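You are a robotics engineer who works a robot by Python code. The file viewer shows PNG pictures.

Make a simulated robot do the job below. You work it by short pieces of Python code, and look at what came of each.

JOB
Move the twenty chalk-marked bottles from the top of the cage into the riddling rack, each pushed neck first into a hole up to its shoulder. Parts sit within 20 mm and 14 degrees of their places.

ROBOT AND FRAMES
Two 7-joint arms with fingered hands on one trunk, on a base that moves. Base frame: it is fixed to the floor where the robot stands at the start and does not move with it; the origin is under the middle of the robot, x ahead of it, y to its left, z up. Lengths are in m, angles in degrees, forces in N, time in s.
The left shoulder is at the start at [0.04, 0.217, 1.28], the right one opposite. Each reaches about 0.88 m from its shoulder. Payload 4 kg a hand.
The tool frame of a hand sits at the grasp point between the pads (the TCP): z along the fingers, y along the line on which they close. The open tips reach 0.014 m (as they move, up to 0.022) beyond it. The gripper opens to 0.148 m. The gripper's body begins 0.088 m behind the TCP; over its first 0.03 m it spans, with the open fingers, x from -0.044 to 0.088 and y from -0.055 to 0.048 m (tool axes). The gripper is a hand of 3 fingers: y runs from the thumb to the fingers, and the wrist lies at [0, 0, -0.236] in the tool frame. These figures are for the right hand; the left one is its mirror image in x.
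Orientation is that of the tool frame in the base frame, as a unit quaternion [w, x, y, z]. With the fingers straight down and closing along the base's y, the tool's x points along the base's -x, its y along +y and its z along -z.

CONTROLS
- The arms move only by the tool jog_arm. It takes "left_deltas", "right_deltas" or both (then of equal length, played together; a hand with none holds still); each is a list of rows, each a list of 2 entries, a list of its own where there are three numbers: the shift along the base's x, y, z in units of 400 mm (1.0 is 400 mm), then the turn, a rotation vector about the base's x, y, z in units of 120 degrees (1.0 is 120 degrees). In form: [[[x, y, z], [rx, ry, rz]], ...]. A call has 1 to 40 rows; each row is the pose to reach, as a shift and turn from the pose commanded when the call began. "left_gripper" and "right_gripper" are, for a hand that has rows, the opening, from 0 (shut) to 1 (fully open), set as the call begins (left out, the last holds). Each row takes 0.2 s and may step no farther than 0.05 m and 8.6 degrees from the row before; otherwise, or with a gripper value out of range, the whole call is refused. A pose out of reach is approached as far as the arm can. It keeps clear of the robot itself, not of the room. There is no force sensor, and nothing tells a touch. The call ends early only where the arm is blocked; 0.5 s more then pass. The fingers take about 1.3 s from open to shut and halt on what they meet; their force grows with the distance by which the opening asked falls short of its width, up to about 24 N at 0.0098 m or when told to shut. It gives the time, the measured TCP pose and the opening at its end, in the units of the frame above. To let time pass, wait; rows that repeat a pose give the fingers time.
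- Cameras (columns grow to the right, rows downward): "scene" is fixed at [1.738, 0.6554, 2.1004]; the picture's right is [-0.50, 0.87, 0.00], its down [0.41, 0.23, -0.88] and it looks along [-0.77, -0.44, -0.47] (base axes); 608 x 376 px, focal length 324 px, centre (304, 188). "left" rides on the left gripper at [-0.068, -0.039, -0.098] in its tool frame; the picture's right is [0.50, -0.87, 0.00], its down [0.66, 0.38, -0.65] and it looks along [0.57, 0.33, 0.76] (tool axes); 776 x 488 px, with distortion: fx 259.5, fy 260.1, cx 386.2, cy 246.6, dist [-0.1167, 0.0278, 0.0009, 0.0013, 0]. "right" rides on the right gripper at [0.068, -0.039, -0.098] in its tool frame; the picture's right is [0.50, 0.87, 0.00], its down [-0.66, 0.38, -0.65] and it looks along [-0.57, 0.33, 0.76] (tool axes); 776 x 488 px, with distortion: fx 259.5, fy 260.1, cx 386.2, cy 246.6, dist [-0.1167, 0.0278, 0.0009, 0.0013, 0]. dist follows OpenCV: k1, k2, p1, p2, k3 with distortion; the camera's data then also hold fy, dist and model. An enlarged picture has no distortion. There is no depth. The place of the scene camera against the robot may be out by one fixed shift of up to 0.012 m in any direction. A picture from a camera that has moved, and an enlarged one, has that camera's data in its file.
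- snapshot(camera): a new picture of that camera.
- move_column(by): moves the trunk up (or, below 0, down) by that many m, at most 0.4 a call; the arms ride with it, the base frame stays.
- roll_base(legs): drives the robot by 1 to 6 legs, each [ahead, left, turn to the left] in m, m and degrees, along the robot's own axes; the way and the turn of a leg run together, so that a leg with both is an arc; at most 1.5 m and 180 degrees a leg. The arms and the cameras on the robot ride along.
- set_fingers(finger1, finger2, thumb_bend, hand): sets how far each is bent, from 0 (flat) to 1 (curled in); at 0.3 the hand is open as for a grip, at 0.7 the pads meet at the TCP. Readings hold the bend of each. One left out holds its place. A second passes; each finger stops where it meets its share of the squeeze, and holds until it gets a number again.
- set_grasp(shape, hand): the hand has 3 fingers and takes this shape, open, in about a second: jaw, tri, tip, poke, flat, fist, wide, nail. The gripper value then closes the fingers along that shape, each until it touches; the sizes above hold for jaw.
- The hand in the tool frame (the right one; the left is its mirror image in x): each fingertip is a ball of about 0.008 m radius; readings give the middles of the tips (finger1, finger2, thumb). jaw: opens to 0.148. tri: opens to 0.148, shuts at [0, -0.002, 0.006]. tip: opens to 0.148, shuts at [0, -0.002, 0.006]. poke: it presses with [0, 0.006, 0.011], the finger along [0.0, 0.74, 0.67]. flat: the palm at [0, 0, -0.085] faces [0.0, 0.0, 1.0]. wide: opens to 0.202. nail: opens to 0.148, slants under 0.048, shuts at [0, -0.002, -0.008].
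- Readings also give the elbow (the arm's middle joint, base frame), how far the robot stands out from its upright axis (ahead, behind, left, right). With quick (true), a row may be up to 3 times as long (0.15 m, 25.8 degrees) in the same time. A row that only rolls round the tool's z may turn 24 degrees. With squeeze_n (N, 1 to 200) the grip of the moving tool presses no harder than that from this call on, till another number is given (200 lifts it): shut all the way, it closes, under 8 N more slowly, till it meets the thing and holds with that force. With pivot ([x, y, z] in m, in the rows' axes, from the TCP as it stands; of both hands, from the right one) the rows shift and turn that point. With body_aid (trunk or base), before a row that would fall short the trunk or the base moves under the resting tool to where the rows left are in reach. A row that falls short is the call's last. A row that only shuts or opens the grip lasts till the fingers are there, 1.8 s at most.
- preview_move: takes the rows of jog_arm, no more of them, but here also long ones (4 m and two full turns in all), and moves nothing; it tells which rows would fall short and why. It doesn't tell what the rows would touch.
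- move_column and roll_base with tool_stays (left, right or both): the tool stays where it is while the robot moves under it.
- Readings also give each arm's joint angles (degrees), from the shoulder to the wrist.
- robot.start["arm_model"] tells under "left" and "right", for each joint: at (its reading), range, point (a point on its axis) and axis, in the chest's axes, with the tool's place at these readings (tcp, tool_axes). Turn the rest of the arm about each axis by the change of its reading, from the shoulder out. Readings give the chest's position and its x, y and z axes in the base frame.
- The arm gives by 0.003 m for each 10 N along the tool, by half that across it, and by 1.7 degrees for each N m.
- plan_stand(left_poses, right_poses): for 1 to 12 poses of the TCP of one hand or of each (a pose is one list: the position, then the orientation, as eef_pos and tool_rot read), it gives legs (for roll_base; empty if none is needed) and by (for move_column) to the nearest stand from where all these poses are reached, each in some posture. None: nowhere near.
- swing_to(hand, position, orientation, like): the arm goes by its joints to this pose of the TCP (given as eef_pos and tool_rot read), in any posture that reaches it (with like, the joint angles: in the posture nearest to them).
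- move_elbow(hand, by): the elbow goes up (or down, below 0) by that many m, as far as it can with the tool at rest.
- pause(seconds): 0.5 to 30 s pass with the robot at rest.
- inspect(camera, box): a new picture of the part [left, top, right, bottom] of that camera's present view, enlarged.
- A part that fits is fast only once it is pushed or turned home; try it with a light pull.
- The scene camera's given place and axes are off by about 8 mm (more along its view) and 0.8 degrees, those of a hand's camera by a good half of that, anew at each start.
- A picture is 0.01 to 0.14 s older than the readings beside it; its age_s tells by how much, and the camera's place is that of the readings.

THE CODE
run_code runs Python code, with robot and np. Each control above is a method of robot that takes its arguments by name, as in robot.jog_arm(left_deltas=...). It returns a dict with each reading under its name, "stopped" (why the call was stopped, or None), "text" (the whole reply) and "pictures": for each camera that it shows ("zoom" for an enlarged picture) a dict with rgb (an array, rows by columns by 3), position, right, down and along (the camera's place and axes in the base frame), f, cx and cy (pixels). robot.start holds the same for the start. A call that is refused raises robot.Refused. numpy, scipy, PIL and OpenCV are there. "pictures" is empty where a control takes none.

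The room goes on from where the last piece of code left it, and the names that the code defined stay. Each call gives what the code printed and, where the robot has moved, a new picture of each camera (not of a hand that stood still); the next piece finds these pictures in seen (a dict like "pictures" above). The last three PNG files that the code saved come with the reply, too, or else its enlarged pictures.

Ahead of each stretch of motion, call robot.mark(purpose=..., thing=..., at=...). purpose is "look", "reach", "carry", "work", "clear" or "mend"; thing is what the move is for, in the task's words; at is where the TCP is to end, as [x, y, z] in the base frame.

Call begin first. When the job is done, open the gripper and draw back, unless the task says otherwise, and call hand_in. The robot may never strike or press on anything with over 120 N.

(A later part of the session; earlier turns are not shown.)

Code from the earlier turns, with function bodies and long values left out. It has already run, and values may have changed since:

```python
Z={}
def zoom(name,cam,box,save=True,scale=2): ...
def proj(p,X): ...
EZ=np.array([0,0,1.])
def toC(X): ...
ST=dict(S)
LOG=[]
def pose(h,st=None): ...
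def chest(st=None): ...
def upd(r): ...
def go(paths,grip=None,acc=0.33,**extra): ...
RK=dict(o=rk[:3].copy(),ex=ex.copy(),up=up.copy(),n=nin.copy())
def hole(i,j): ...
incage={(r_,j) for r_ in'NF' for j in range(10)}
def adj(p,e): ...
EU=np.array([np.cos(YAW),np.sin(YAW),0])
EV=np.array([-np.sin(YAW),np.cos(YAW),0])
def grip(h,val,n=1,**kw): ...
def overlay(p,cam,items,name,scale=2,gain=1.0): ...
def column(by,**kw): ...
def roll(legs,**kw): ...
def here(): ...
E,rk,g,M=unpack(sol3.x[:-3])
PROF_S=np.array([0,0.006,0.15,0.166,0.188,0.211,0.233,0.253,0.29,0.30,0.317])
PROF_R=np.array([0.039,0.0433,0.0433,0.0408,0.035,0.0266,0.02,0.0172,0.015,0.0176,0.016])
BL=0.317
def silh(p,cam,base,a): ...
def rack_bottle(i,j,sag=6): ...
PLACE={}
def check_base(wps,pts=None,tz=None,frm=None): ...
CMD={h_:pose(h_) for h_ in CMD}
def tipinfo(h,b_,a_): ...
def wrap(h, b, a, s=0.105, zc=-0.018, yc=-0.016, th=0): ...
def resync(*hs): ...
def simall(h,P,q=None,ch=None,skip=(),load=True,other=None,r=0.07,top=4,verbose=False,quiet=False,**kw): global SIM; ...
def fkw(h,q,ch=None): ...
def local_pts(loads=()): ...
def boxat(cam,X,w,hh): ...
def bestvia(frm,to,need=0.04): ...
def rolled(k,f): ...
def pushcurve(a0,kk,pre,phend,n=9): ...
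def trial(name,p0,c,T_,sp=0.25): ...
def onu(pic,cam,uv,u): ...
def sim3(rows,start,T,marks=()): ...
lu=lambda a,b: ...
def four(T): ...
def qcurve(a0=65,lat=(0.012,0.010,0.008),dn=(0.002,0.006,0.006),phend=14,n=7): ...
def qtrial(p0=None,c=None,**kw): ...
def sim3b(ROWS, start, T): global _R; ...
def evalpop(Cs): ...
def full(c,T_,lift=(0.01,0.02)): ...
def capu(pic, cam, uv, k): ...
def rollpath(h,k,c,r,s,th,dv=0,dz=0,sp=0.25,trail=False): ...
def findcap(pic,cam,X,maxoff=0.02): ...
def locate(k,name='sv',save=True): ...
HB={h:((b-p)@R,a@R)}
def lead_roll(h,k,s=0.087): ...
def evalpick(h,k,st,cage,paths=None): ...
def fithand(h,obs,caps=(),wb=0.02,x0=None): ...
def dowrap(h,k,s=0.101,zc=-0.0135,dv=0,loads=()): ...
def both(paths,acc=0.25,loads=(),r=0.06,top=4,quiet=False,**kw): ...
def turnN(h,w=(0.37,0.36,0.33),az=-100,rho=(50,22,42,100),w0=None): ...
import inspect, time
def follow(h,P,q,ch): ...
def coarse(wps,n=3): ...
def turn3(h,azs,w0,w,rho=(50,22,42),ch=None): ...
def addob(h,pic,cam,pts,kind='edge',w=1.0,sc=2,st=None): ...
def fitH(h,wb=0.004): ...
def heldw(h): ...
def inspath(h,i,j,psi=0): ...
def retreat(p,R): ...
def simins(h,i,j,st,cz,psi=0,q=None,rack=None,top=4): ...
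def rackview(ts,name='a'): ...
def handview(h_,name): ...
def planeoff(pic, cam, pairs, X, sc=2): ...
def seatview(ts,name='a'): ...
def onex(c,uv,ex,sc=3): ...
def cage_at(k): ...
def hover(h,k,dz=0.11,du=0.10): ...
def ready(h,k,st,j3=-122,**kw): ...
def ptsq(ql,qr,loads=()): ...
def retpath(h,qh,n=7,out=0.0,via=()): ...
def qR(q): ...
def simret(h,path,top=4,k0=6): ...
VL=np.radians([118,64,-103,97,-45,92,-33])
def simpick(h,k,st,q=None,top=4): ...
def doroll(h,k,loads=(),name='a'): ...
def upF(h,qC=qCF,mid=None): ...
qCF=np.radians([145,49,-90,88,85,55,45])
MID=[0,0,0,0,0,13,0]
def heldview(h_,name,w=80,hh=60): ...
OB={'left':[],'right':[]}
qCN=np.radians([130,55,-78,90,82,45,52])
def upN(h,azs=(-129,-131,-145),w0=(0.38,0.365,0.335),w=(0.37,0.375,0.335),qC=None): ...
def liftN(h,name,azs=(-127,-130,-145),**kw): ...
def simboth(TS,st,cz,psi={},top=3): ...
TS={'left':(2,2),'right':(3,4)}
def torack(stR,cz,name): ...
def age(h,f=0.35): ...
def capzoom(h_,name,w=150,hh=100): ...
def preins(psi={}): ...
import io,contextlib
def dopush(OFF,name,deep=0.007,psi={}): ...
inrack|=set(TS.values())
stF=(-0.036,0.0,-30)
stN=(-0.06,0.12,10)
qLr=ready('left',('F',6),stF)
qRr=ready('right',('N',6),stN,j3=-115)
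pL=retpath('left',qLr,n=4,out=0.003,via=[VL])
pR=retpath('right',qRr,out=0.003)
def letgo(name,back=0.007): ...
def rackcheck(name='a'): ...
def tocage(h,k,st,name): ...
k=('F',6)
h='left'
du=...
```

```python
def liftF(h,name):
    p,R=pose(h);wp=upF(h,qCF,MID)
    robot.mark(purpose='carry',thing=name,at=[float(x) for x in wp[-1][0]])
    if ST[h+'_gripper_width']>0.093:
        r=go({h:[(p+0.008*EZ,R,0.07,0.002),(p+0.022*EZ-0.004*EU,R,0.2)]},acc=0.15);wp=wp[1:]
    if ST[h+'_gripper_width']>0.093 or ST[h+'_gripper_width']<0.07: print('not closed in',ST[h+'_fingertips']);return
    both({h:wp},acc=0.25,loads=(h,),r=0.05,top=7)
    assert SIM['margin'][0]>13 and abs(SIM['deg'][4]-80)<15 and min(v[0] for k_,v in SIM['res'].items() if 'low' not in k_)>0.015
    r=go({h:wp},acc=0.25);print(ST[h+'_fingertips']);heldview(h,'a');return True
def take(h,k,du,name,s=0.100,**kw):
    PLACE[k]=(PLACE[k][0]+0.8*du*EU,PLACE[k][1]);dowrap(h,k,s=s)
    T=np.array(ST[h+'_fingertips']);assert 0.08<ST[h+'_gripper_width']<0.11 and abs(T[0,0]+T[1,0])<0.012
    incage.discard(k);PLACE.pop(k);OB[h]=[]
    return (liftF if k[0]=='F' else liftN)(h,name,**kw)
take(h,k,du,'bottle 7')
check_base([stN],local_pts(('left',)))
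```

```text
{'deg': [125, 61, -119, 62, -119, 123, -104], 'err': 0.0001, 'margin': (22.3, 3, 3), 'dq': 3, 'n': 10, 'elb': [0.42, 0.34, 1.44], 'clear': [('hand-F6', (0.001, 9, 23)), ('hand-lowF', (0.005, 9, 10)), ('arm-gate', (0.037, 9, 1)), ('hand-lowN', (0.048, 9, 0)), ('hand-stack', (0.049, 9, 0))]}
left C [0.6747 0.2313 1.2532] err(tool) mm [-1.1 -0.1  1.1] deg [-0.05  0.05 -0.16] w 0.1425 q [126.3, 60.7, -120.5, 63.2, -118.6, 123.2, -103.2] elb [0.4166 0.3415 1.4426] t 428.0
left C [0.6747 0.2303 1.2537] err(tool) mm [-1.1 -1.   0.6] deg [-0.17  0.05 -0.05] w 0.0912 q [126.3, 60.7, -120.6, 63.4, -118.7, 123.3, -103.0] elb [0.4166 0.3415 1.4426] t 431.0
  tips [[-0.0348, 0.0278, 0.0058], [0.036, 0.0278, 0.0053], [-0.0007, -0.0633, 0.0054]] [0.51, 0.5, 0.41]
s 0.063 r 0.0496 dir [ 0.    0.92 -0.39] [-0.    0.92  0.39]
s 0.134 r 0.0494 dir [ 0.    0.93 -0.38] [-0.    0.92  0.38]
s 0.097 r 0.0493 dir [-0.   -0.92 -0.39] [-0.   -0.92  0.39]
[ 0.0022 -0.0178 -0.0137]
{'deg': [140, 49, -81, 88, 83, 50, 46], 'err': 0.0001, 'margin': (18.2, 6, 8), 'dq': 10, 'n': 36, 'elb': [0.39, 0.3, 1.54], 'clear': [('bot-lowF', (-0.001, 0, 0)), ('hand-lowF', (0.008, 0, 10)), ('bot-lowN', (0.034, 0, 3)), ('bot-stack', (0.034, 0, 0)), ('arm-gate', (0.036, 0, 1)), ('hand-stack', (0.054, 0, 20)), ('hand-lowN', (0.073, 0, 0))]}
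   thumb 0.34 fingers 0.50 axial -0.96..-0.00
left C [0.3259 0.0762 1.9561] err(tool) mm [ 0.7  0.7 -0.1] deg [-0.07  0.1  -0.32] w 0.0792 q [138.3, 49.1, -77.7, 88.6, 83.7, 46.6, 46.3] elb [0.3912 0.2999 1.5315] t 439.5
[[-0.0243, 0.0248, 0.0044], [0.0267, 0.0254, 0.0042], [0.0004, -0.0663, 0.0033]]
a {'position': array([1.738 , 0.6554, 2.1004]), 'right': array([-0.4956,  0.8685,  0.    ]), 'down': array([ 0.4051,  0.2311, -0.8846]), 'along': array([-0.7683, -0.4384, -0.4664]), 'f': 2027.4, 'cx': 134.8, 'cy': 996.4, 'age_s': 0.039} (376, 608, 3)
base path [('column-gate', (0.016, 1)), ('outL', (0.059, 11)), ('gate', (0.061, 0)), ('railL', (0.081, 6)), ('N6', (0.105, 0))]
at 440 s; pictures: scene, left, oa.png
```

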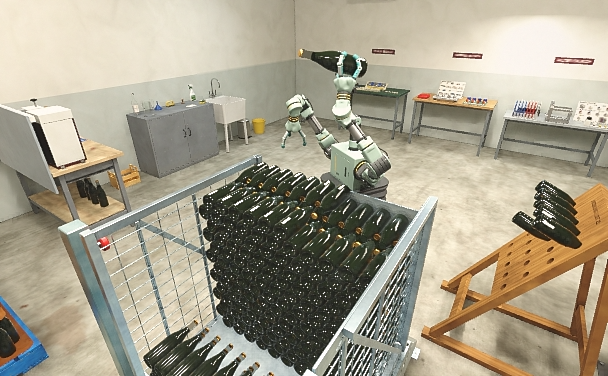

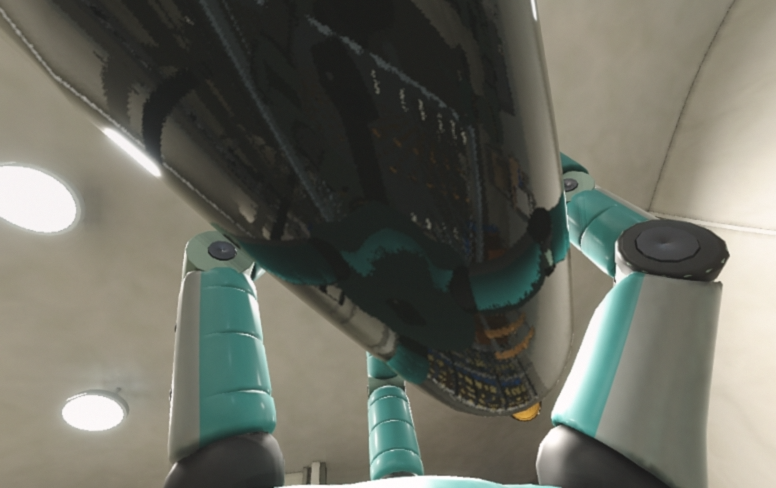

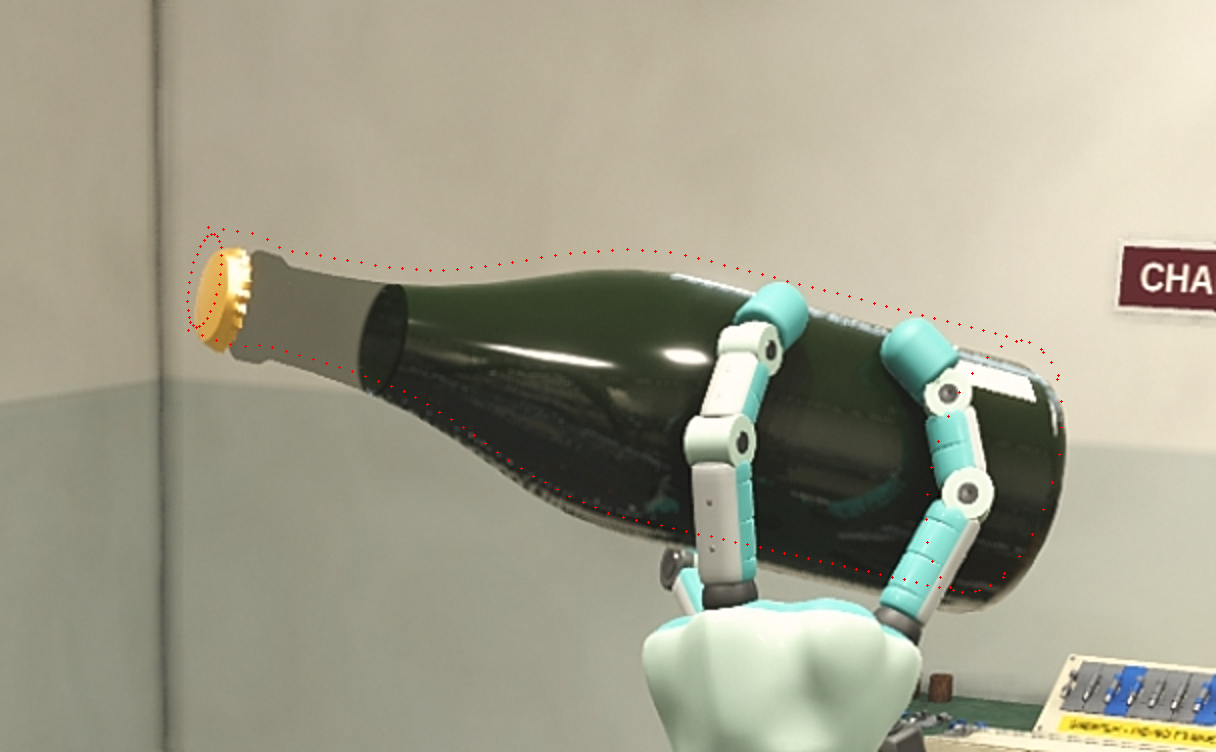

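```python
from scipy.ndimage import map_coordinates
def autoedges(pic,b,a,reach=0.016,ss=np.r_[0.015:0.05:0.012,0.155:0.245:0.015]):
    c=adj(pic,E['S']);o=c['position'];g=pic['rgb'].astype(float);G=g.max(2);d=o-b;so=d@a;e1=d-so*a;D=np.linalg.norm(e1);e1/=D;e2=np.cross(a,e1);out=[]
    for s in ss:
        r=np.interp(s,PROF_S,PROF_R);k_=(np.interp(s+0.004,PROF_S,PROF_R)-np.interp(s-0.004,PROF_S,PROF_R))/0.008;ca=(r+k_*(so-s))/D
        if abs(ca)>0.7: continue
        for sg in(1,-1):
            nrm=ca*e1+sg*np.sqrt(1-ca*ca)*e2;t=np.arange(-reach,reach,0.0004);uv=proj(c,b+a*s+(r+t)[:,None]*nrm)
            if uv.min()<2 or uv[:,0].max()>G.shape[1]-3 or uv[:,1].max()>G.shape[0]-3: continue
            I=map_coordinates(G,[uv[:,1],uv[:,0]],order=1);bright=I>0.8*np.median(I[-8:])
            if np.median(I[-8:])<110 or np.median(I[:12])>85 or bright.all(): continue
            i=np.where(~bright)[0][-1]
            if 10<i<len(t)-9 and I[-8:].std()<12: out.append(uv[i]*2)
    return out
def autofit(h,name,edges=True,maxoff=0.03,draw=True,wc=1.0):
    pic=Z[name];b,a=heldw(h);f=findcap(pic,'S',b+a*(BL-0.004),maxoff)
    if f is not None: addob(h,pic,'S',[f[0]*2+ (proj(adj(pic,E['S']),b+a*(BL-0.002))-proj(adj(pic,E['S']),b+a*(BL-0.004)))[0]*2],'cap',w=wc)
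    pts=autoedges(pic,b,a) if edges else [];addob(h,pic,'S',pts,w=0.4)
    print(h,'cap',None if f is None else round(f[1],2),'edges',len(pts));fitH(h)
    if draw: overlay(pic,'S',[(silh(pic,'S',*heldw(h)),(255,0,0))],'o'+name,gain=1.0,scale=2)
autofit('left','a')
k=('N',6);h='right';stN=(-0.07,0.12,10);simpick(h,k,stN)
legs=check_base([stN],local_pts(('left',)))
```

```text
left cap 0.42 edges 12
left s0 0.0979 yc,zc [-0.0198 -0.018 ] tilt y,z [ 2.5 -1.3] cap [ 0.2189 -0.0103 -0.0232] res [-0.2  0.  -0.4 -0.1 -0.2  0.1 -0.2 -0.1  0.1 -0.   0.3 -0.1  0.7  0. ]
(-0.07, 0.12, 10) margins [26, 36, 37, 32, 63, 28, 24] end [115, 15, -95, 99, -100, 107, 148] [('N4', 0.079), ('body', 0.081), ('N5', 0.091), ('gate', 0.098)]
base path [('column-gate', (0.017, 0)), ('outL', (0.059, 11)), ('gate', (0.061, 0)), ('railL', (0.082, 6)), ('N6', (0.106, 0))]
at 440 s; pictures: oa.png
```

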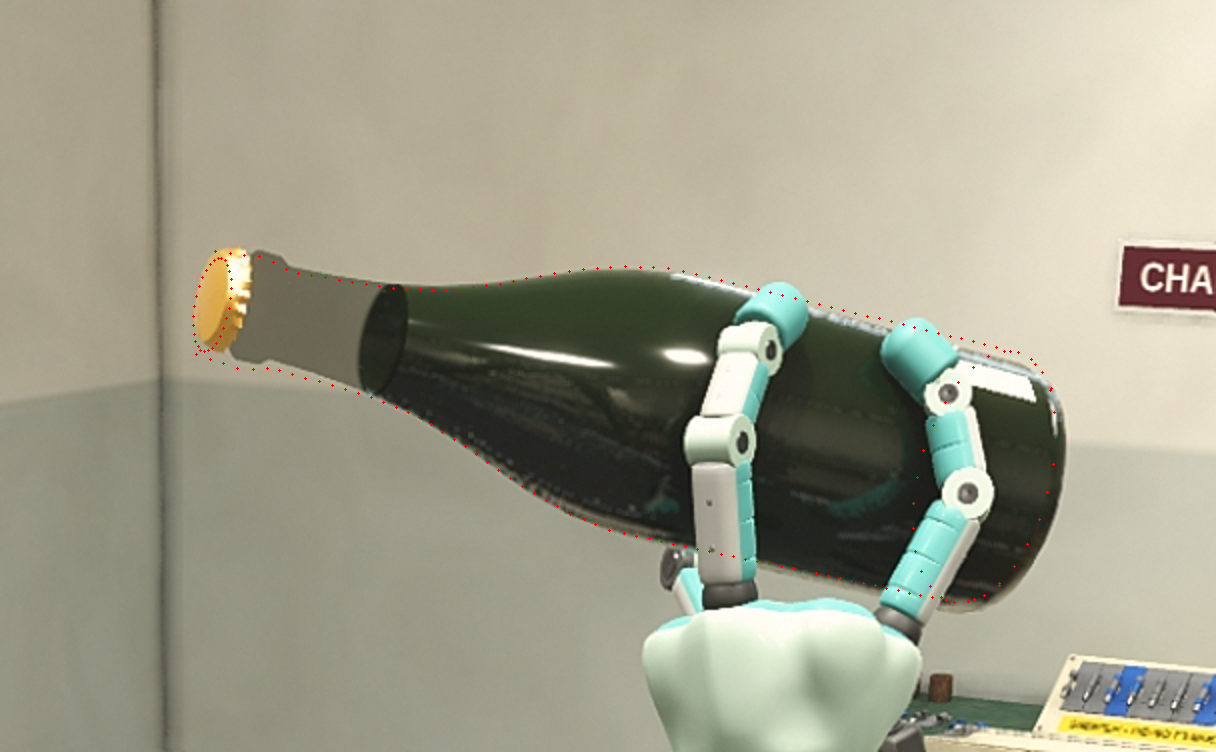

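```python
src=inspect.getsource(fitH).replace("list((x[1:]-100)*0.02)","list((x[1:]-100)*[0.15,0.15,0.2,0.2])").replace(",'res',np.round(s.fun[5:],1)",",'rms %.1f'%np.sqrt(np.mean(s.fun[5:]**2))");exec(src)
def toN(h,k,st,name):
    legs=check_base([st],local_pts(('left',)))
    robot.mark(purpose='reach',thing=name,at=[float(x) for x in lead_roll(h,k)[0][-1][0]])
    r=roll(legs);print(here());resync();simpick(h,k,here())
    with contextlib.redirect_stdout(io.StringIO()): heldview('left','a')
    autofit('left','a')
    return None if r.get('stopped') else locate(k,'b',save=False)
du=toN(h,k,stN,'bottle 8')
if du is not None and abs(du)<0.008: du=doroll(h,k,name='b')
```

```text
base path [('column-gate', (0.017, 0)), ('outL', (0.059, 11)), ('gate', (0.061, 0)), ('railL', (0.082, 6)), ('N6', (0.106, 0))]
base (array([-0.0742,  0.1216]), np.float64(10.290521631247145)) [-0.0694, 0.1229, 6.5] out [0.433, 0.276, 0.548, 0.425] t 442.7
(np.float64(-0.07417499670903072), np.float64(0.12162780711864073), np.float64(10.290521631247145))
(np.float64(-0.07417499670903072), np.float64(0.12162780711864073), np.float64(10.290521631247145)) margins [23, 36, 37, 32, 62, 26, 25] end [114, 16, -95, 99, -100, 108, 147] [('N4', 0.08), ('body', 0.082), ('N5', 0.091), ('gate', 0.099)]
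left cap 0.69 edges 1
left s0 0.1005 yc,zc [-0.0212 -0.0171] tilt y,z [ 1.  -1.1] cap [ 0.2164 -0.0174 -0.0213] rms 0.4
('N', 6) cap area 0.73 miss 0.9 mm, shift along u -0.7 mm
{'deg': [131, 13, -101, 91, -97, 126, 128], 'err': 0.0001, 'margin': (18.7, 1, 0), 'dq': 4, 'n': 25, 'elb': [0.29, -0.09, 1.57], 'clear': [('hand-N5', (-0.005, 11, 20)), ('hand-N4', (0.02, 10, 20)), ('hand-gate', (0.034, 11, 0)), ('hand-lowN', (0.036, 11, 0))]}
right C [0.3436 0.1318 1.3514] err(tool) mm [-2.6 -3.  -0.3] deg [-0.05  0.15 -0.2 ] w 0.1071 q [131.2, 14.2, -101.0, 92.0, -96.4, 126.4, 128.9] elb [ 0.2852 -0.096   1.566 ] t 449.2
('N', 6) cap area 1.52 miss 14.2 mm, shift along u 11.1 mm
at 449 s; pictures: scene, right, left, oa.png, o2.png
```

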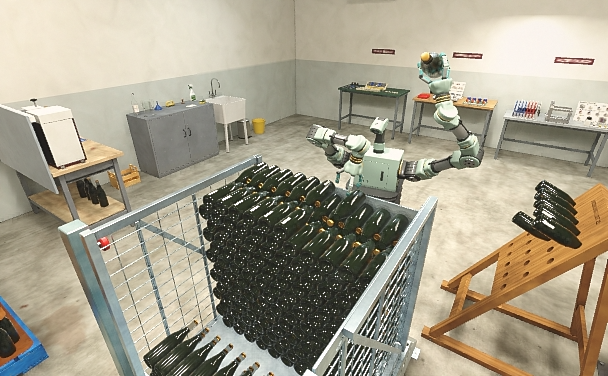

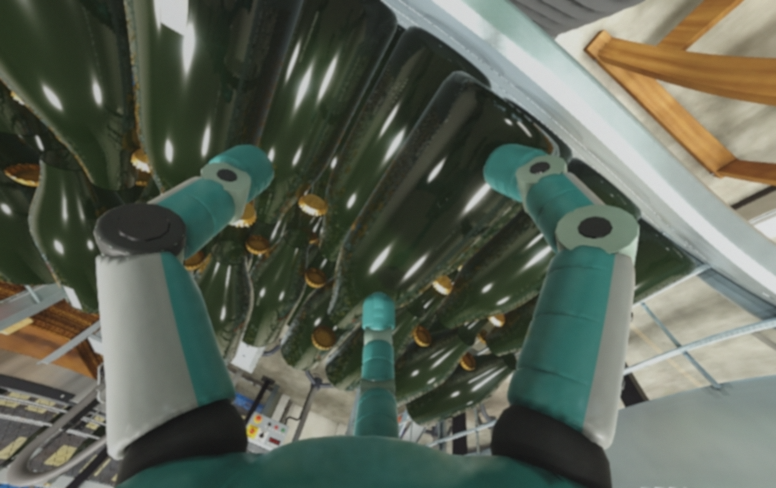

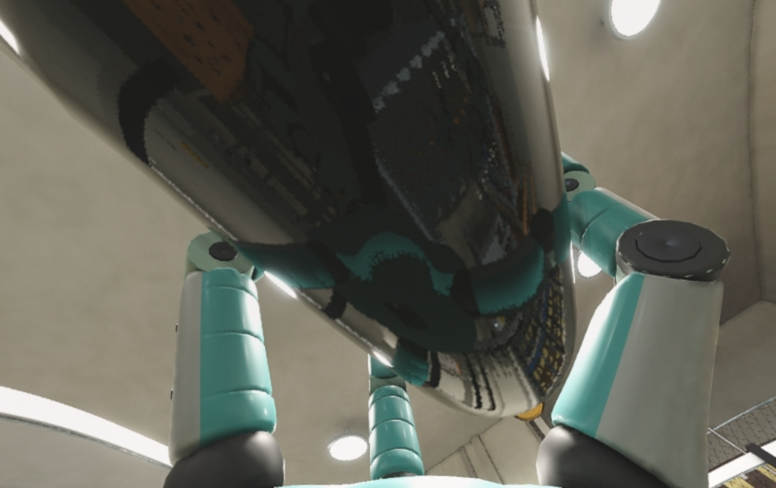

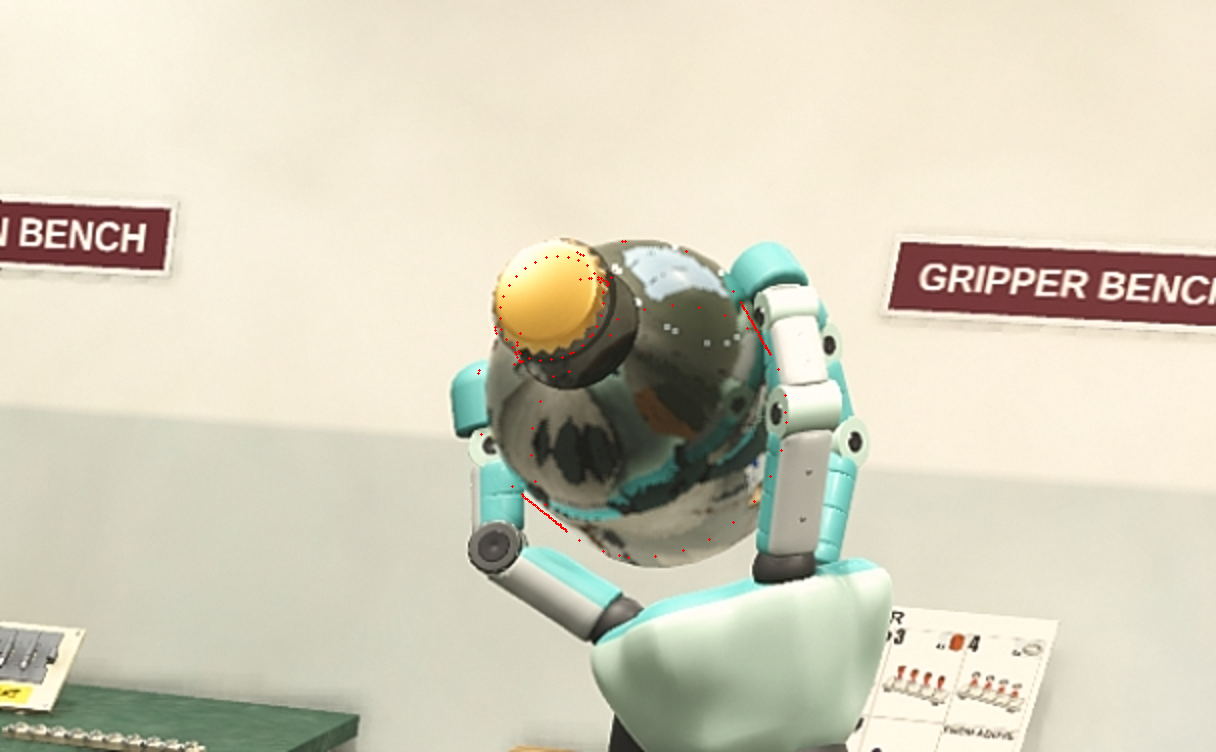

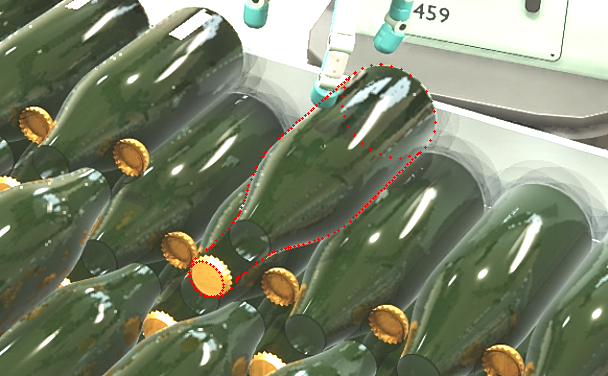

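```python
ub=capu(Z['b'],'S',(210.5,276),k);du=ub[0]-0.001-toC(PLACE[k][0])[0];print(ub,du)
assert 0.003<du<0.013
take(h,k,du/0.8*0.9,'bottle 8')
autofit('right','a')
```

```text
[0.2602 0.1654 1.2672] 0.005199999999999982
{'deg': [115, 16, -95, 98, -101, 108, 147], 'err': 0.0001, 'margin': (25.3, 7, 9), 'dq': 3, 'n': 10, 'elb': [0.34, -0.09, 1.48], 'clear': [('hand-N6', (0.001, 9, 23)), ('hand-lowN', (0.004, 9, 0)), ('hand-gate', (0.031, 9, 0)), ('hand-lowF', (0.046, 9, 10)), ('hand-stack', (0.049, 9, 0))]}
right C [0.3566 0.1866 1.2529] err(tool) mm [-0.5 -1.   0. ] deg [0.3  0.14 0.05] w 0.144 q [115.3, 15.6, -94.3, 99.3, -100.5, 108.0, 148.6] elb [ 0.3336 -0.0951  1.4876] t 452.4
right C [0.3565 0.1868 1.2529] err(tool) mm [-0.4 -0.8  0. ] deg [0.18 0.03 0.05] w 0.0985 q [115.2, 15.6, -94.3, 99.4, -100.5, 107.9, 148.6] elb [ 0.3392 -0.0972  1.4867] t 455.2
  tips [[0.0421, 0.0253, 0.0063], [-0.044, 0.0258, 0.0062], [-0.0003, -0.0755, 0.0047]] [0.48, 0.47, 0.37]
s 0.056 r 0.0514 dir [-0.    0.91 -0.41] [0.   0.92 0.4 ]
s 0.142 r 0.0514 dir [-0.    0.92 -0.4 ] [0.   0.92 0.4 ]
s 0.098 r 0.0572 dir [-0.   -0.94 -0.33] [-0.   -0.94  0.33]
[-0.0023 -0.0216 -0.0143]
right C [0.3574 0.1884 1.2751] err(tool) mm [ 0.7  0.7 -0.2] deg [0.06 0.03 0.05] w 0.0924 q [117.5, 15.3, -93.8, 97.1, -99.2, 109.8, 146.1] elb [ 0.3278 -0.0967  1.4973] t 456.9
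not closed in [[0.0377, 0.0259, 0.0078], [-0.0371, 0.0263, 0.0066], [-0.0003, -0.0755, 0.0047]]
right cap None edges 0
numpy/_core/fromnumeric.py:3860: RuntimeWarning: Mean of empty slice.
  return _methods._mean(a, axis=axis, dtype=dtype,
right s0 0.0977 yc,zc [-0.0216 -0.0143] tilt y,z [0.3 0.1] cap [-0.2193 -0.0206 -0.0138] rms nan
at 457 s; pictures: scene, right, oa.png
```

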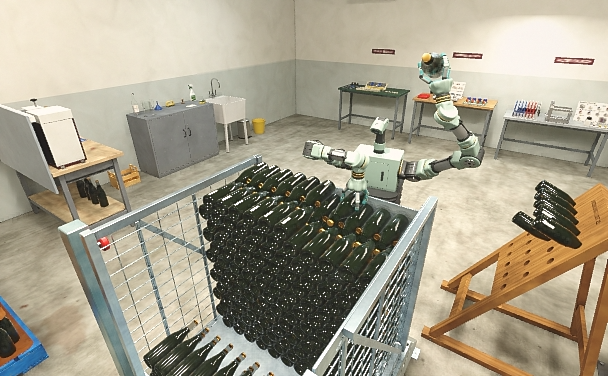

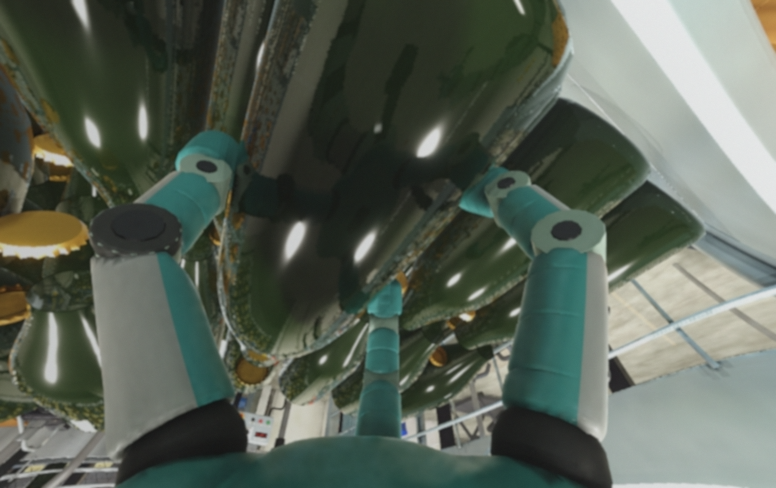

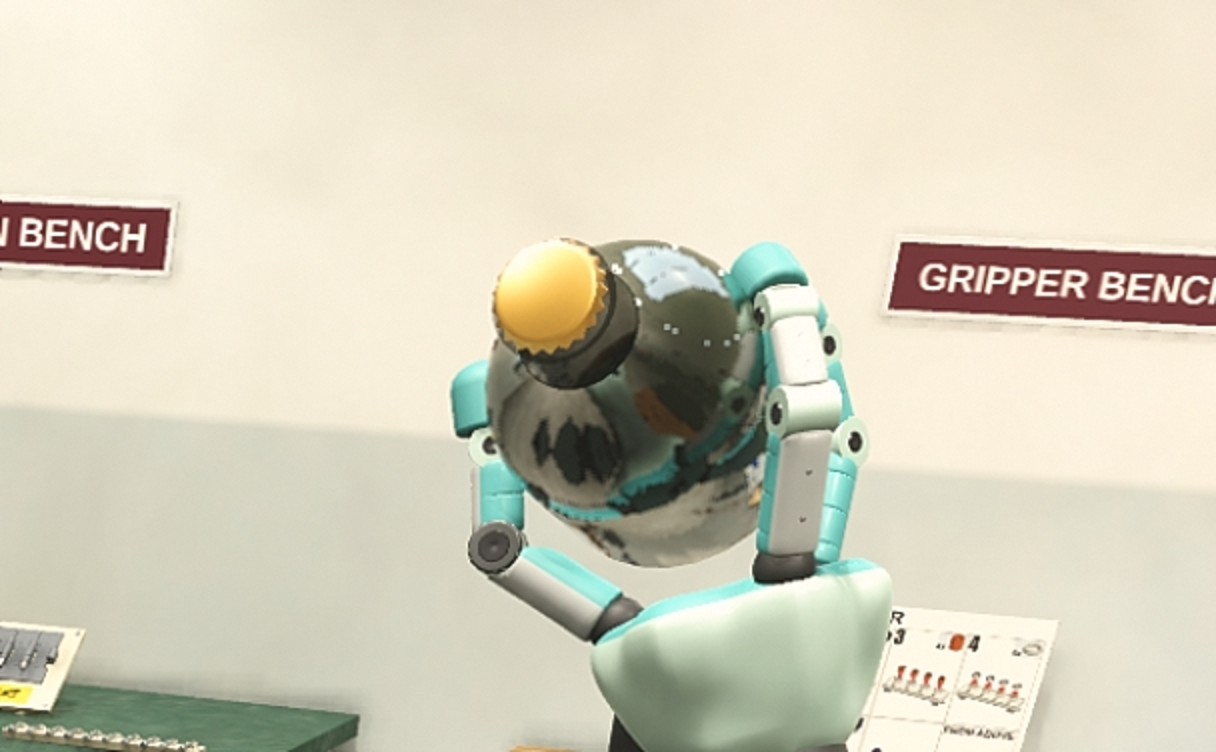

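```python
incage.add(k);PLACE[k]=rolled(k,1);PLACE[k]=(PLACE[k][0]+0.005*EU,PLACE[k][1])
zoom('b','scene',boxat('scene',PLACE[k][0]+0.17*EU,84,60),save=False);overlay(Z['b'],'S',[(silh(Z['b'],'S',*PLACE[k]),(255,0,0))],'ob',gain=1.4,scale=2)
pc=robot.snapshot(camera='right')['pictures']['right'];overlay(pc,'R',[(silh(pc,'R',*PLACE[k]),(255,0,0))],'oa',gain=1.6,scale=2)
tipinfo(h,*PLACE[k]);print(ST['right_bend'])
for L in LOG[-4:]: print(L['clock'],L['right_fingertips'],L['right_bend'],L['right_eef_pos'])
```

```text
b {'position': array([1.738 , 0.6554, 2.1004]), 'right': array([-0.4956,  0.8685,  0.    ]), 'down': array([ 0.4051,  0.2311, -0.8846]), 'along': array([-0.7683, -0.4384, -0.4664]), 'f': 2027.4, 'cx': 53.3, 'cy': 56.4, 'age_s': 0.098} (376, 608, 3)
s 0.061 r 0.0491 dir [-0.  1. -0.] [0. 1. 0.]
s 0.136 r 0.0492 dir [-0.    1.    0.02] [ 0.    1.   -0.03]
s 0.098 r 0.0525 dir [-0.   -1.    0.06] [-0.   -1.   -0.06]
[0.49, 0.5, 0.38]
449.2 [[0.0523, 0.0307, 0.0063], [-0.0529, 0.0302, 0.007], [0.0, -0.061, 0.005]] [0.41, 0.41, 0.41] [0.3517, 0.1083, 1.3514]
452.4 [[0.0704, 0.0403, 0.0061], [-0.0694, 0.0401, 0.0057], [0.0004, -0.0809, 0.0051]] [0.31, 0.31, 0.31] [0.3684, 0.1621, 1.2529]
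455.2 [[0.0421, 0.0253, 0.0063], [-0.044, 0.0258, 0.0062], [-0.0003, -0.0755, 0.0047]] [0.48, 0.47, 0.37] [0.3683, 0.1623, 1.2529]
456.9 [[0.0377, 0.0259, 0.0078], [-0.0371, 0.0263, 0.0066], [-0.0003, -0.0755, 0.0047]] [0.49, 0.5, 0.38] [0.3693, 0.1638, 1.2751]
at 457 s; pictures: ob.png, oa.png
```

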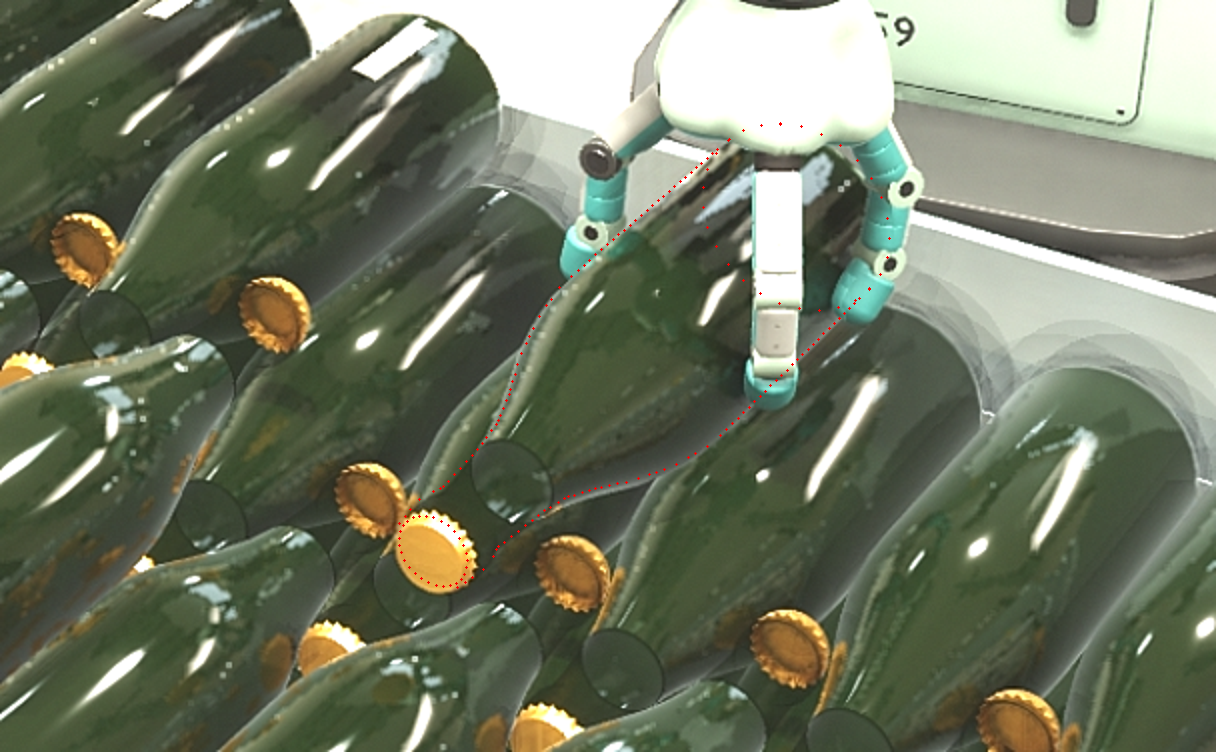

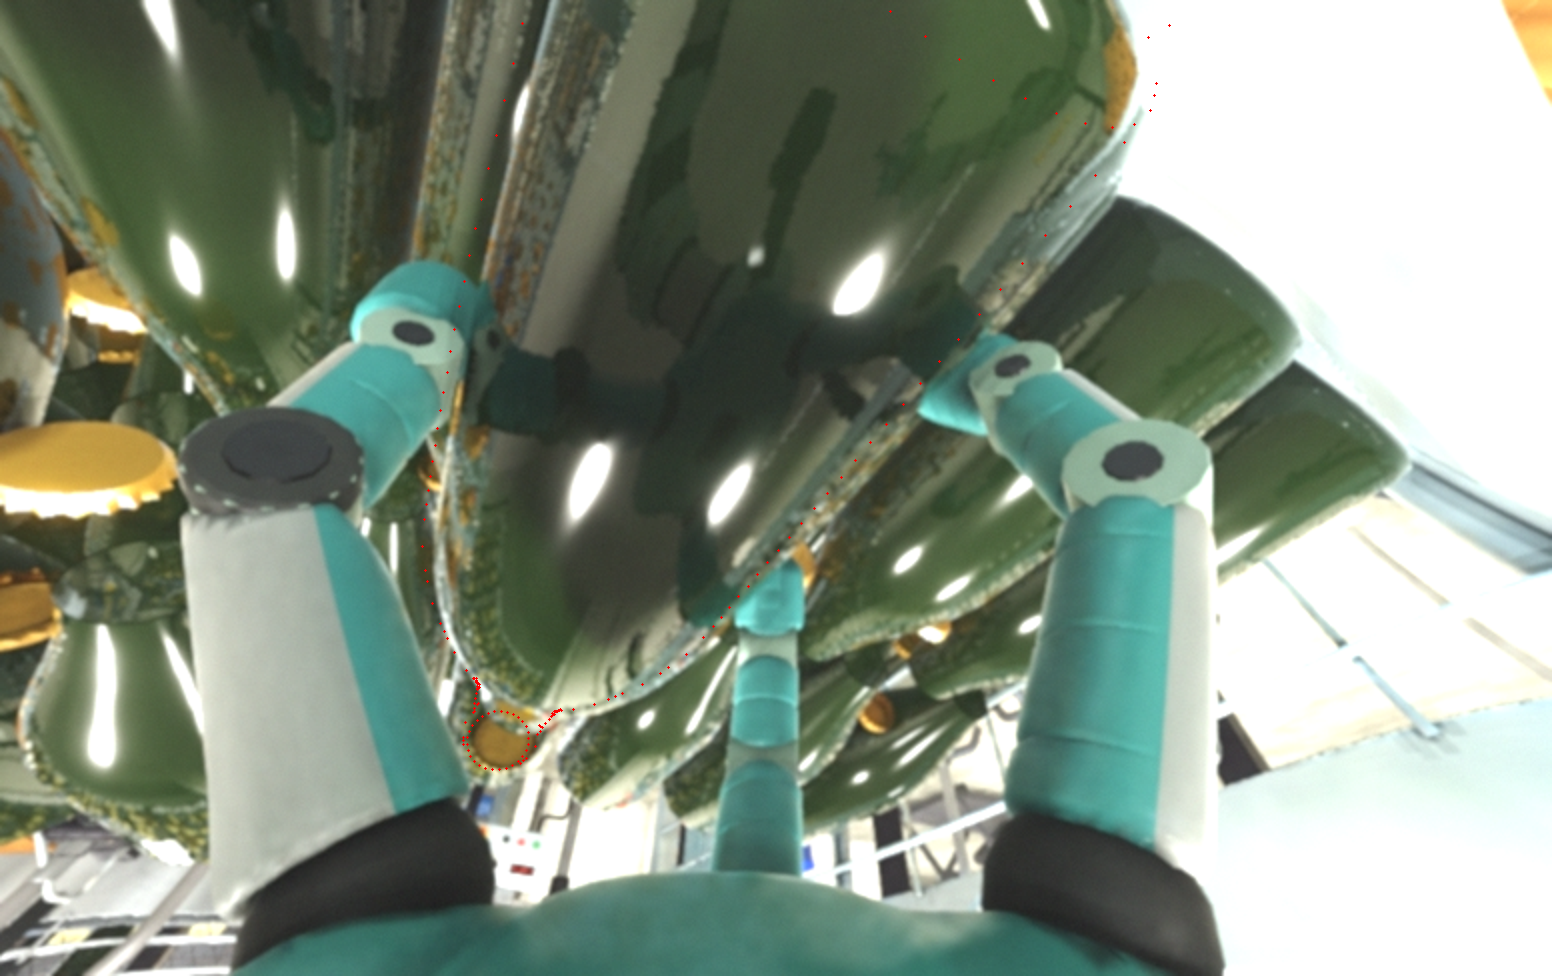

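```python
p,R=pose(h);b_,a_=PLACE[k];P_=wrap(h,b_,a_,s=0.100,zc=-0.011,yc=-0.0205);print(toC(P_[0]),toC(p))
robot.mark(purpose='mend',thing='bottle 8, missed grip',at=[float(x) for x in P_[0]])
r=grip(h,0.97)
r=go({h:[(*P_,0.2)]},acc=0.15)
r=grip(h,0.0);tipinfo(h,b_,a_);p,R=pose(h);HB[h]=((b_-p)@R,a_@R);print(HB[h][0]+0.1*HB[h][1])
```

```text
[0.359  0.1858 1.2563] [0.3574 0.1884 1.2751]
right C [0.3571 0.1861 1.2759] err(tool) mm [ 1.  -1.6 -1. ] deg [0.06 0.03 0.05] w 0.1442 q [117.6, 15.2, -93.9, 96.9, -99.1, 110.0, 145.8] elb [ 0.3278 -0.0967  1.4973] t 458.4
  tips [[0.0689, 0.0401, 0.0061], [-0.0695, 0.0404, 0.006], [0.0002, -0.0807, 0.0063]] [0.31, 0.31, 0.31]
right C [0.3606 0.1876 1.2558] err(tool) mm [-0.7  0.2 -0.5] deg [ 0.17 -0.09  0.3 ] w 0.1442 q [115.4, 15.5, -94.5, 98.2, -100.4, 108.1, 147.5] elb [ 0.3359 -0.095   1.4877] t 459.5
right C [0.3608 0.1873 1.2556] err(tool) mm [-0.8 -0.1 -0.3] deg [ 0.06 -0.2   0.3 ] w 0.1012 q [115.4, 15.5, -94.4, 98.3, -100.4, 108.1, 147.5] elb [ 0.3344 -0.0993  1.4833] t 462.3
  tips [[0.044, 0.0265, 0.0064], [-0.0432, 0.0265, 0.0072], [-0.0003, -0.0766, 0.0059]] [0.47, 0.47, 0.36]
s 0.058 r 0.052 dir [-0.    0.94 -0.35] [0.01 0.94 0.35]
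s 0.145 r 0.0518 dir [-0.    0.93 -0.36] [0.01 0.93 0.36]
s 0.102 r 0.0573 dir [-0.   -0.95 -0.31] [-0.   -0.95  0.31]
[ 0.0016 -0.022  -0.0117]
at 462 s; pictures: scene, right
```

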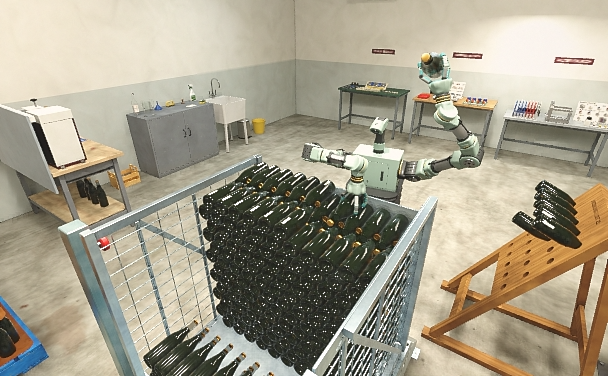

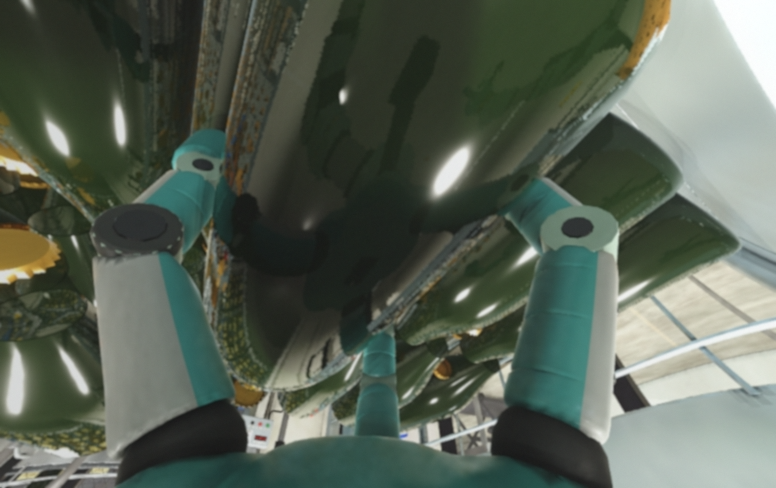

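```python
p,R=pose(h)
r=go({h:[(p-0.002*EV,R,0.03,0.0005),(p-0.0055*EV-0.0018*EZ-0.001*EU,R,0.03)]},grip={h:0.95},acc=0.05)
r=grip(h,0.0);tipinfo(h,b_,a_);p,R=pose(h);HB[h]=((b_-p)@R,a_@R);print(HB[h][0]+0.1*HB[h][1])
```

```text
right C [0.357  0.1818 1.2557] err(tool) mm [ 1.9 -0.1 -2.2] deg [ 0.06  0.03 -0.28] w 0.1415 q [115.3, 16.6, -94.4, 99.6, -100.4, 107.9, 147.4] elb [ 0.3358 -0.1003  1.4841] t 464.0
right C [0.3567 0.1819 1.2555] err(tool) mm [ 2.3  0.  -2. ] deg [ 0.18  0.03 -0.16] w 0.1103 q [115.3, 16.6, -94.4, 99.6, -100.4, 107.9, 147.5] elb [ 0.3358 -0.1003  1.4841] t 466.0
  tips [[0.0514, 0.0314, 0.0049], [-0.055, 0.0321, 0.0063], [0.0006, -0.0671, 0.0066]] [0.42, 0.4, 0.39]
s 0.046 r 0.0507 dir [ 0.    0.94 -0.33] [-0.    0.94  0.33]
s 0.153 r 0.0522 dir [-0.    0.94 -0.35] [-0.    0.94  0.35]
s 0.097 r 0.0537 dir [-0.   -0.94 -0.34] [ 0.   -0.94  0.34]
[-0.0022 -0.0167 -0.0118]
at 466 s; pictures: scene, right
```

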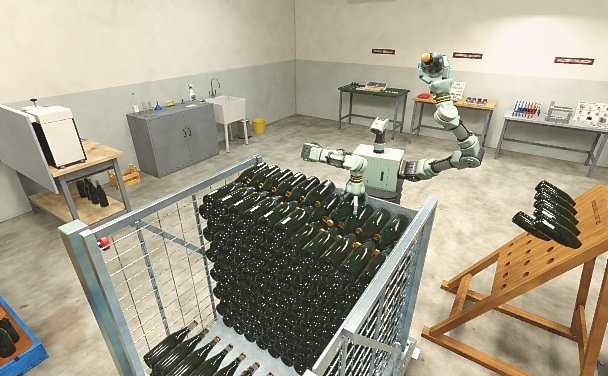

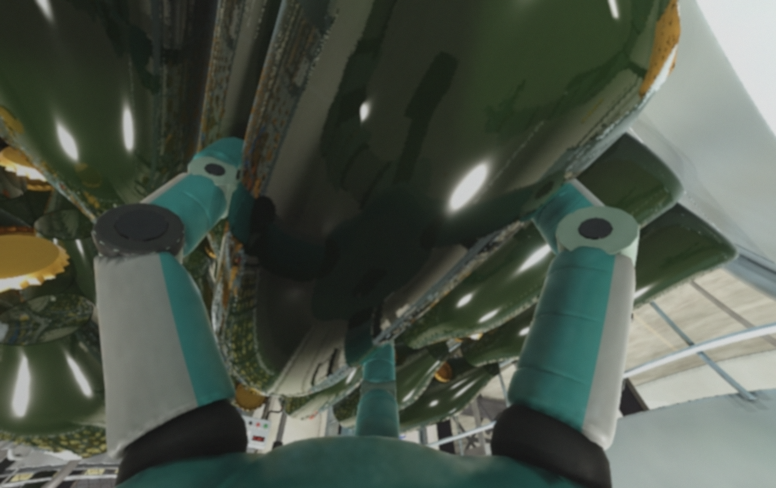

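```python
incage.discard(k);PLACE.pop(k);OB[h]=[];Z.pop('a')
liftN(h,'bottle 8')
if 'a' in Z: autofit('right','a')
```

```text
right C [0.3596 0.182  1.2758] err(tool) mm [ 1.4  0.1 -0.3] deg [-0.28 -0.07 -0.16] w 0.0929 q [117.5, 16.4, -94.0, 97.5, -99.2, 109.8, 144.9] elb [ 0.3277 -0.1012  1.4981] t 467.7
not closed in [[0.0343, 0.0312, 0.0052], [-0.0372, 0.0323, 0.0064], [-0.0004, -0.065, 0.0058]]
at 468 s; pictures: scene, right
```

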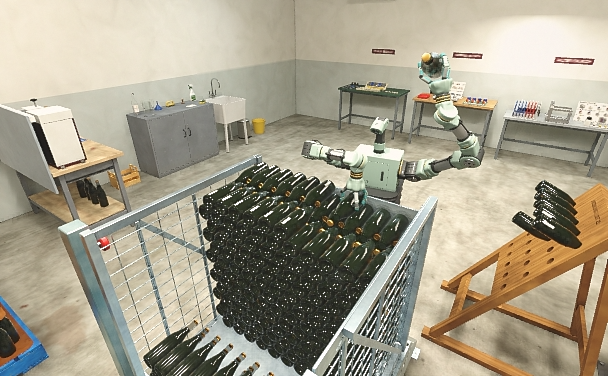

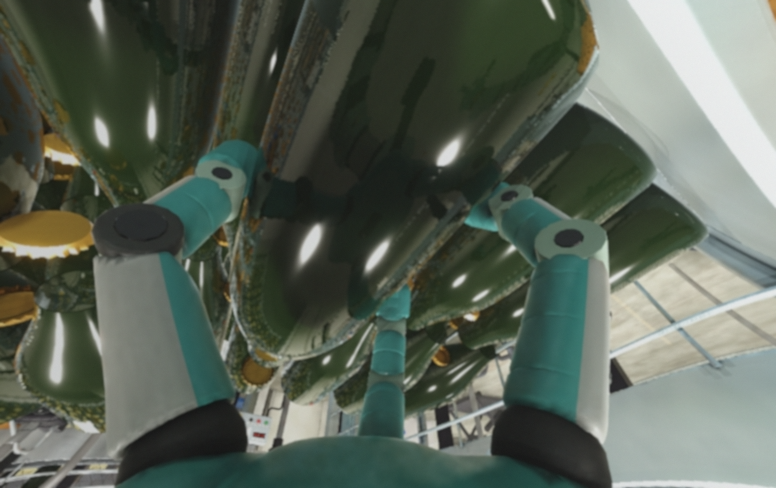

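```python
incage.add(k);PLACE[k]=(b_,a_)
zoom('b','scene',boxat('scene',b_+0.17*EU,84,60),save=False);overlay(Z['b'],'S',[(silh(Z['b'],'S',*PLACE[k]),(255,0,0))],'ob',gain=1.4,scale=1)
P_=wrap(h,b_,a_,s=0.099,zc=-0.0165,yc=-0.018)
robot.mark(purpose='mend',thing='bottle 8, missed grip',at=[float(x) for x in P_[0]])
r=grip(h,0.97)
r=go({h:[(*P_,0.2)]},acc=0.15)
r=grip(h,0.0);tipinfo(h,b_,a_);p,R=pose(h);HB[h]=((b_-p)@R,a_@R);print(HB[h][0]+0.1*HB[h][1])
```

```text
b {'position': array([1.738 , 0.6554, 2.1004]), 'right': array([-0.4956,  0.8685,  0.    ]), 'down': array([ 0.4051,  0.2311, -0.8846]), 'along': array([-0.7683, -0.4384, -0.4664]), 'f': 2027.4, 'cx': 53.3, 'cy': 56.4, 'age_s': 0.05} (376, 608, 3)
right C [0.3606 0.1818 1.2771] err(tool) mm [ 0.3 -0.1 -1.6] deg [ 0.06  0.03 -0.16] w 0.143 q [117.6, 16.2, -94.1, 97.1, -99.1, 110.1, 144.5] elb [ 0.3319 -0.0999  1.4968] t 469.4
  tips [[0.0688, 0.0398, 0.0062], [-0.0689, 0.0401, 0.0068], [0.0, -0.0783, 0.0058]] [0.31, 0.31, 0.31]
right C [0.3581 0.1827 1.2506] err(tool) mm [ 0.3 -0.7 -1.4] deg [-0.05  0.03  0.09] w 0.143 q [114.8, 16.3, -94.5, 99.7, -100.7, 107.6, 148.3] elb [ 0.3383 -0.1004  1.4822] t 470.5
right C [0.3584 0.1841 1.2517] err(tool) mm [-0.   0.7 -2.5] deg [-0.04  0.26 -0.03] w 0.1124 q [114.7, 16.4, -94.3, 99.4, -100.4, 107.6, 148.0] elb [ 0.3383 -0.1004  1.4822] t 472.6
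  tips [[0.0536, 0.0303, 0.0053], [-0.0558, 0.0315, 0.0055], [0.0001, -0.0683, 0.0061]] [0.41, 0.4, 0.38]
s 0.046 r 0.0533 dir [-0.    0.92 -0.39] [0.   0.92 0.39]
s 0.155 r 0.0545 dir [-0.    0.92 -0.39] [0.   0.92 0.39]
s 0.099 r 0.0541 dir [ 0.   -0.92 -0.4 ] [-0.   -0.92  0.4 ]
[-0.0006 -0.0187 -0.0156]
at 473 s; pictures: scene, right, ob.png
```

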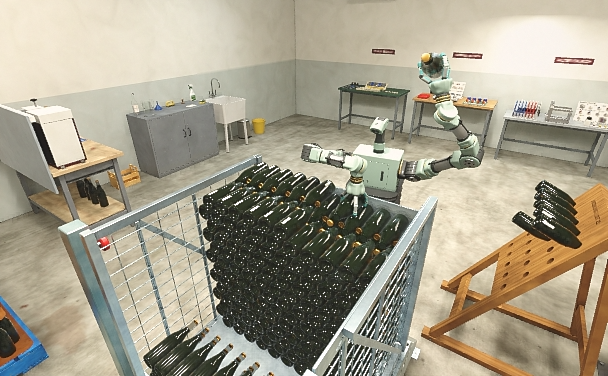

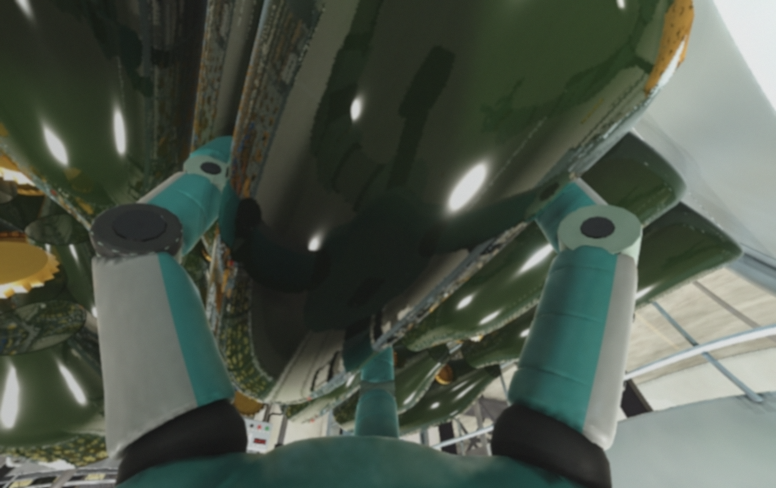

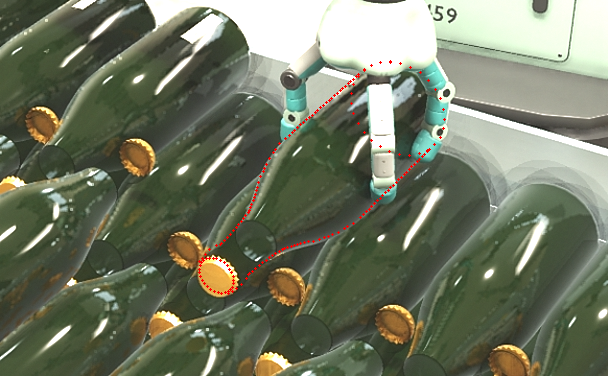

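```python
def creep(h,dz,n=5):
    r=upd(robot.jog_arm(**{h+'_deltas':[[[0,0,dz*(i+1)/n/0.4],[0,0,0]] for i in range(n)]}));CMD[h]=(CMD[h][0]+dz*EZ,CMD[h][1])
    print(round(dz,4),ST[h+'_gripper_width'],ST[h+'_fingertips'],ST[h+'_bend'],toC(pose(h)[0]),ST['clock'])
robot.mark(purpose='carry',thing='bottle 8',at=[float(x) for x in fkw(h,qCN)[0]])
creep(h,0.002,6)
```

```text
0.002 0.0863 [[0.032, 0.0267, 0.0052], [-0.0356, 0.0274, 0.0047], [-0.0002, -0.064, 0.0054]] [0.52, 0.5, 0.43] [0.3582 0.1826 1.2521] 474.4
at 474 s; pictures: scene, right
```

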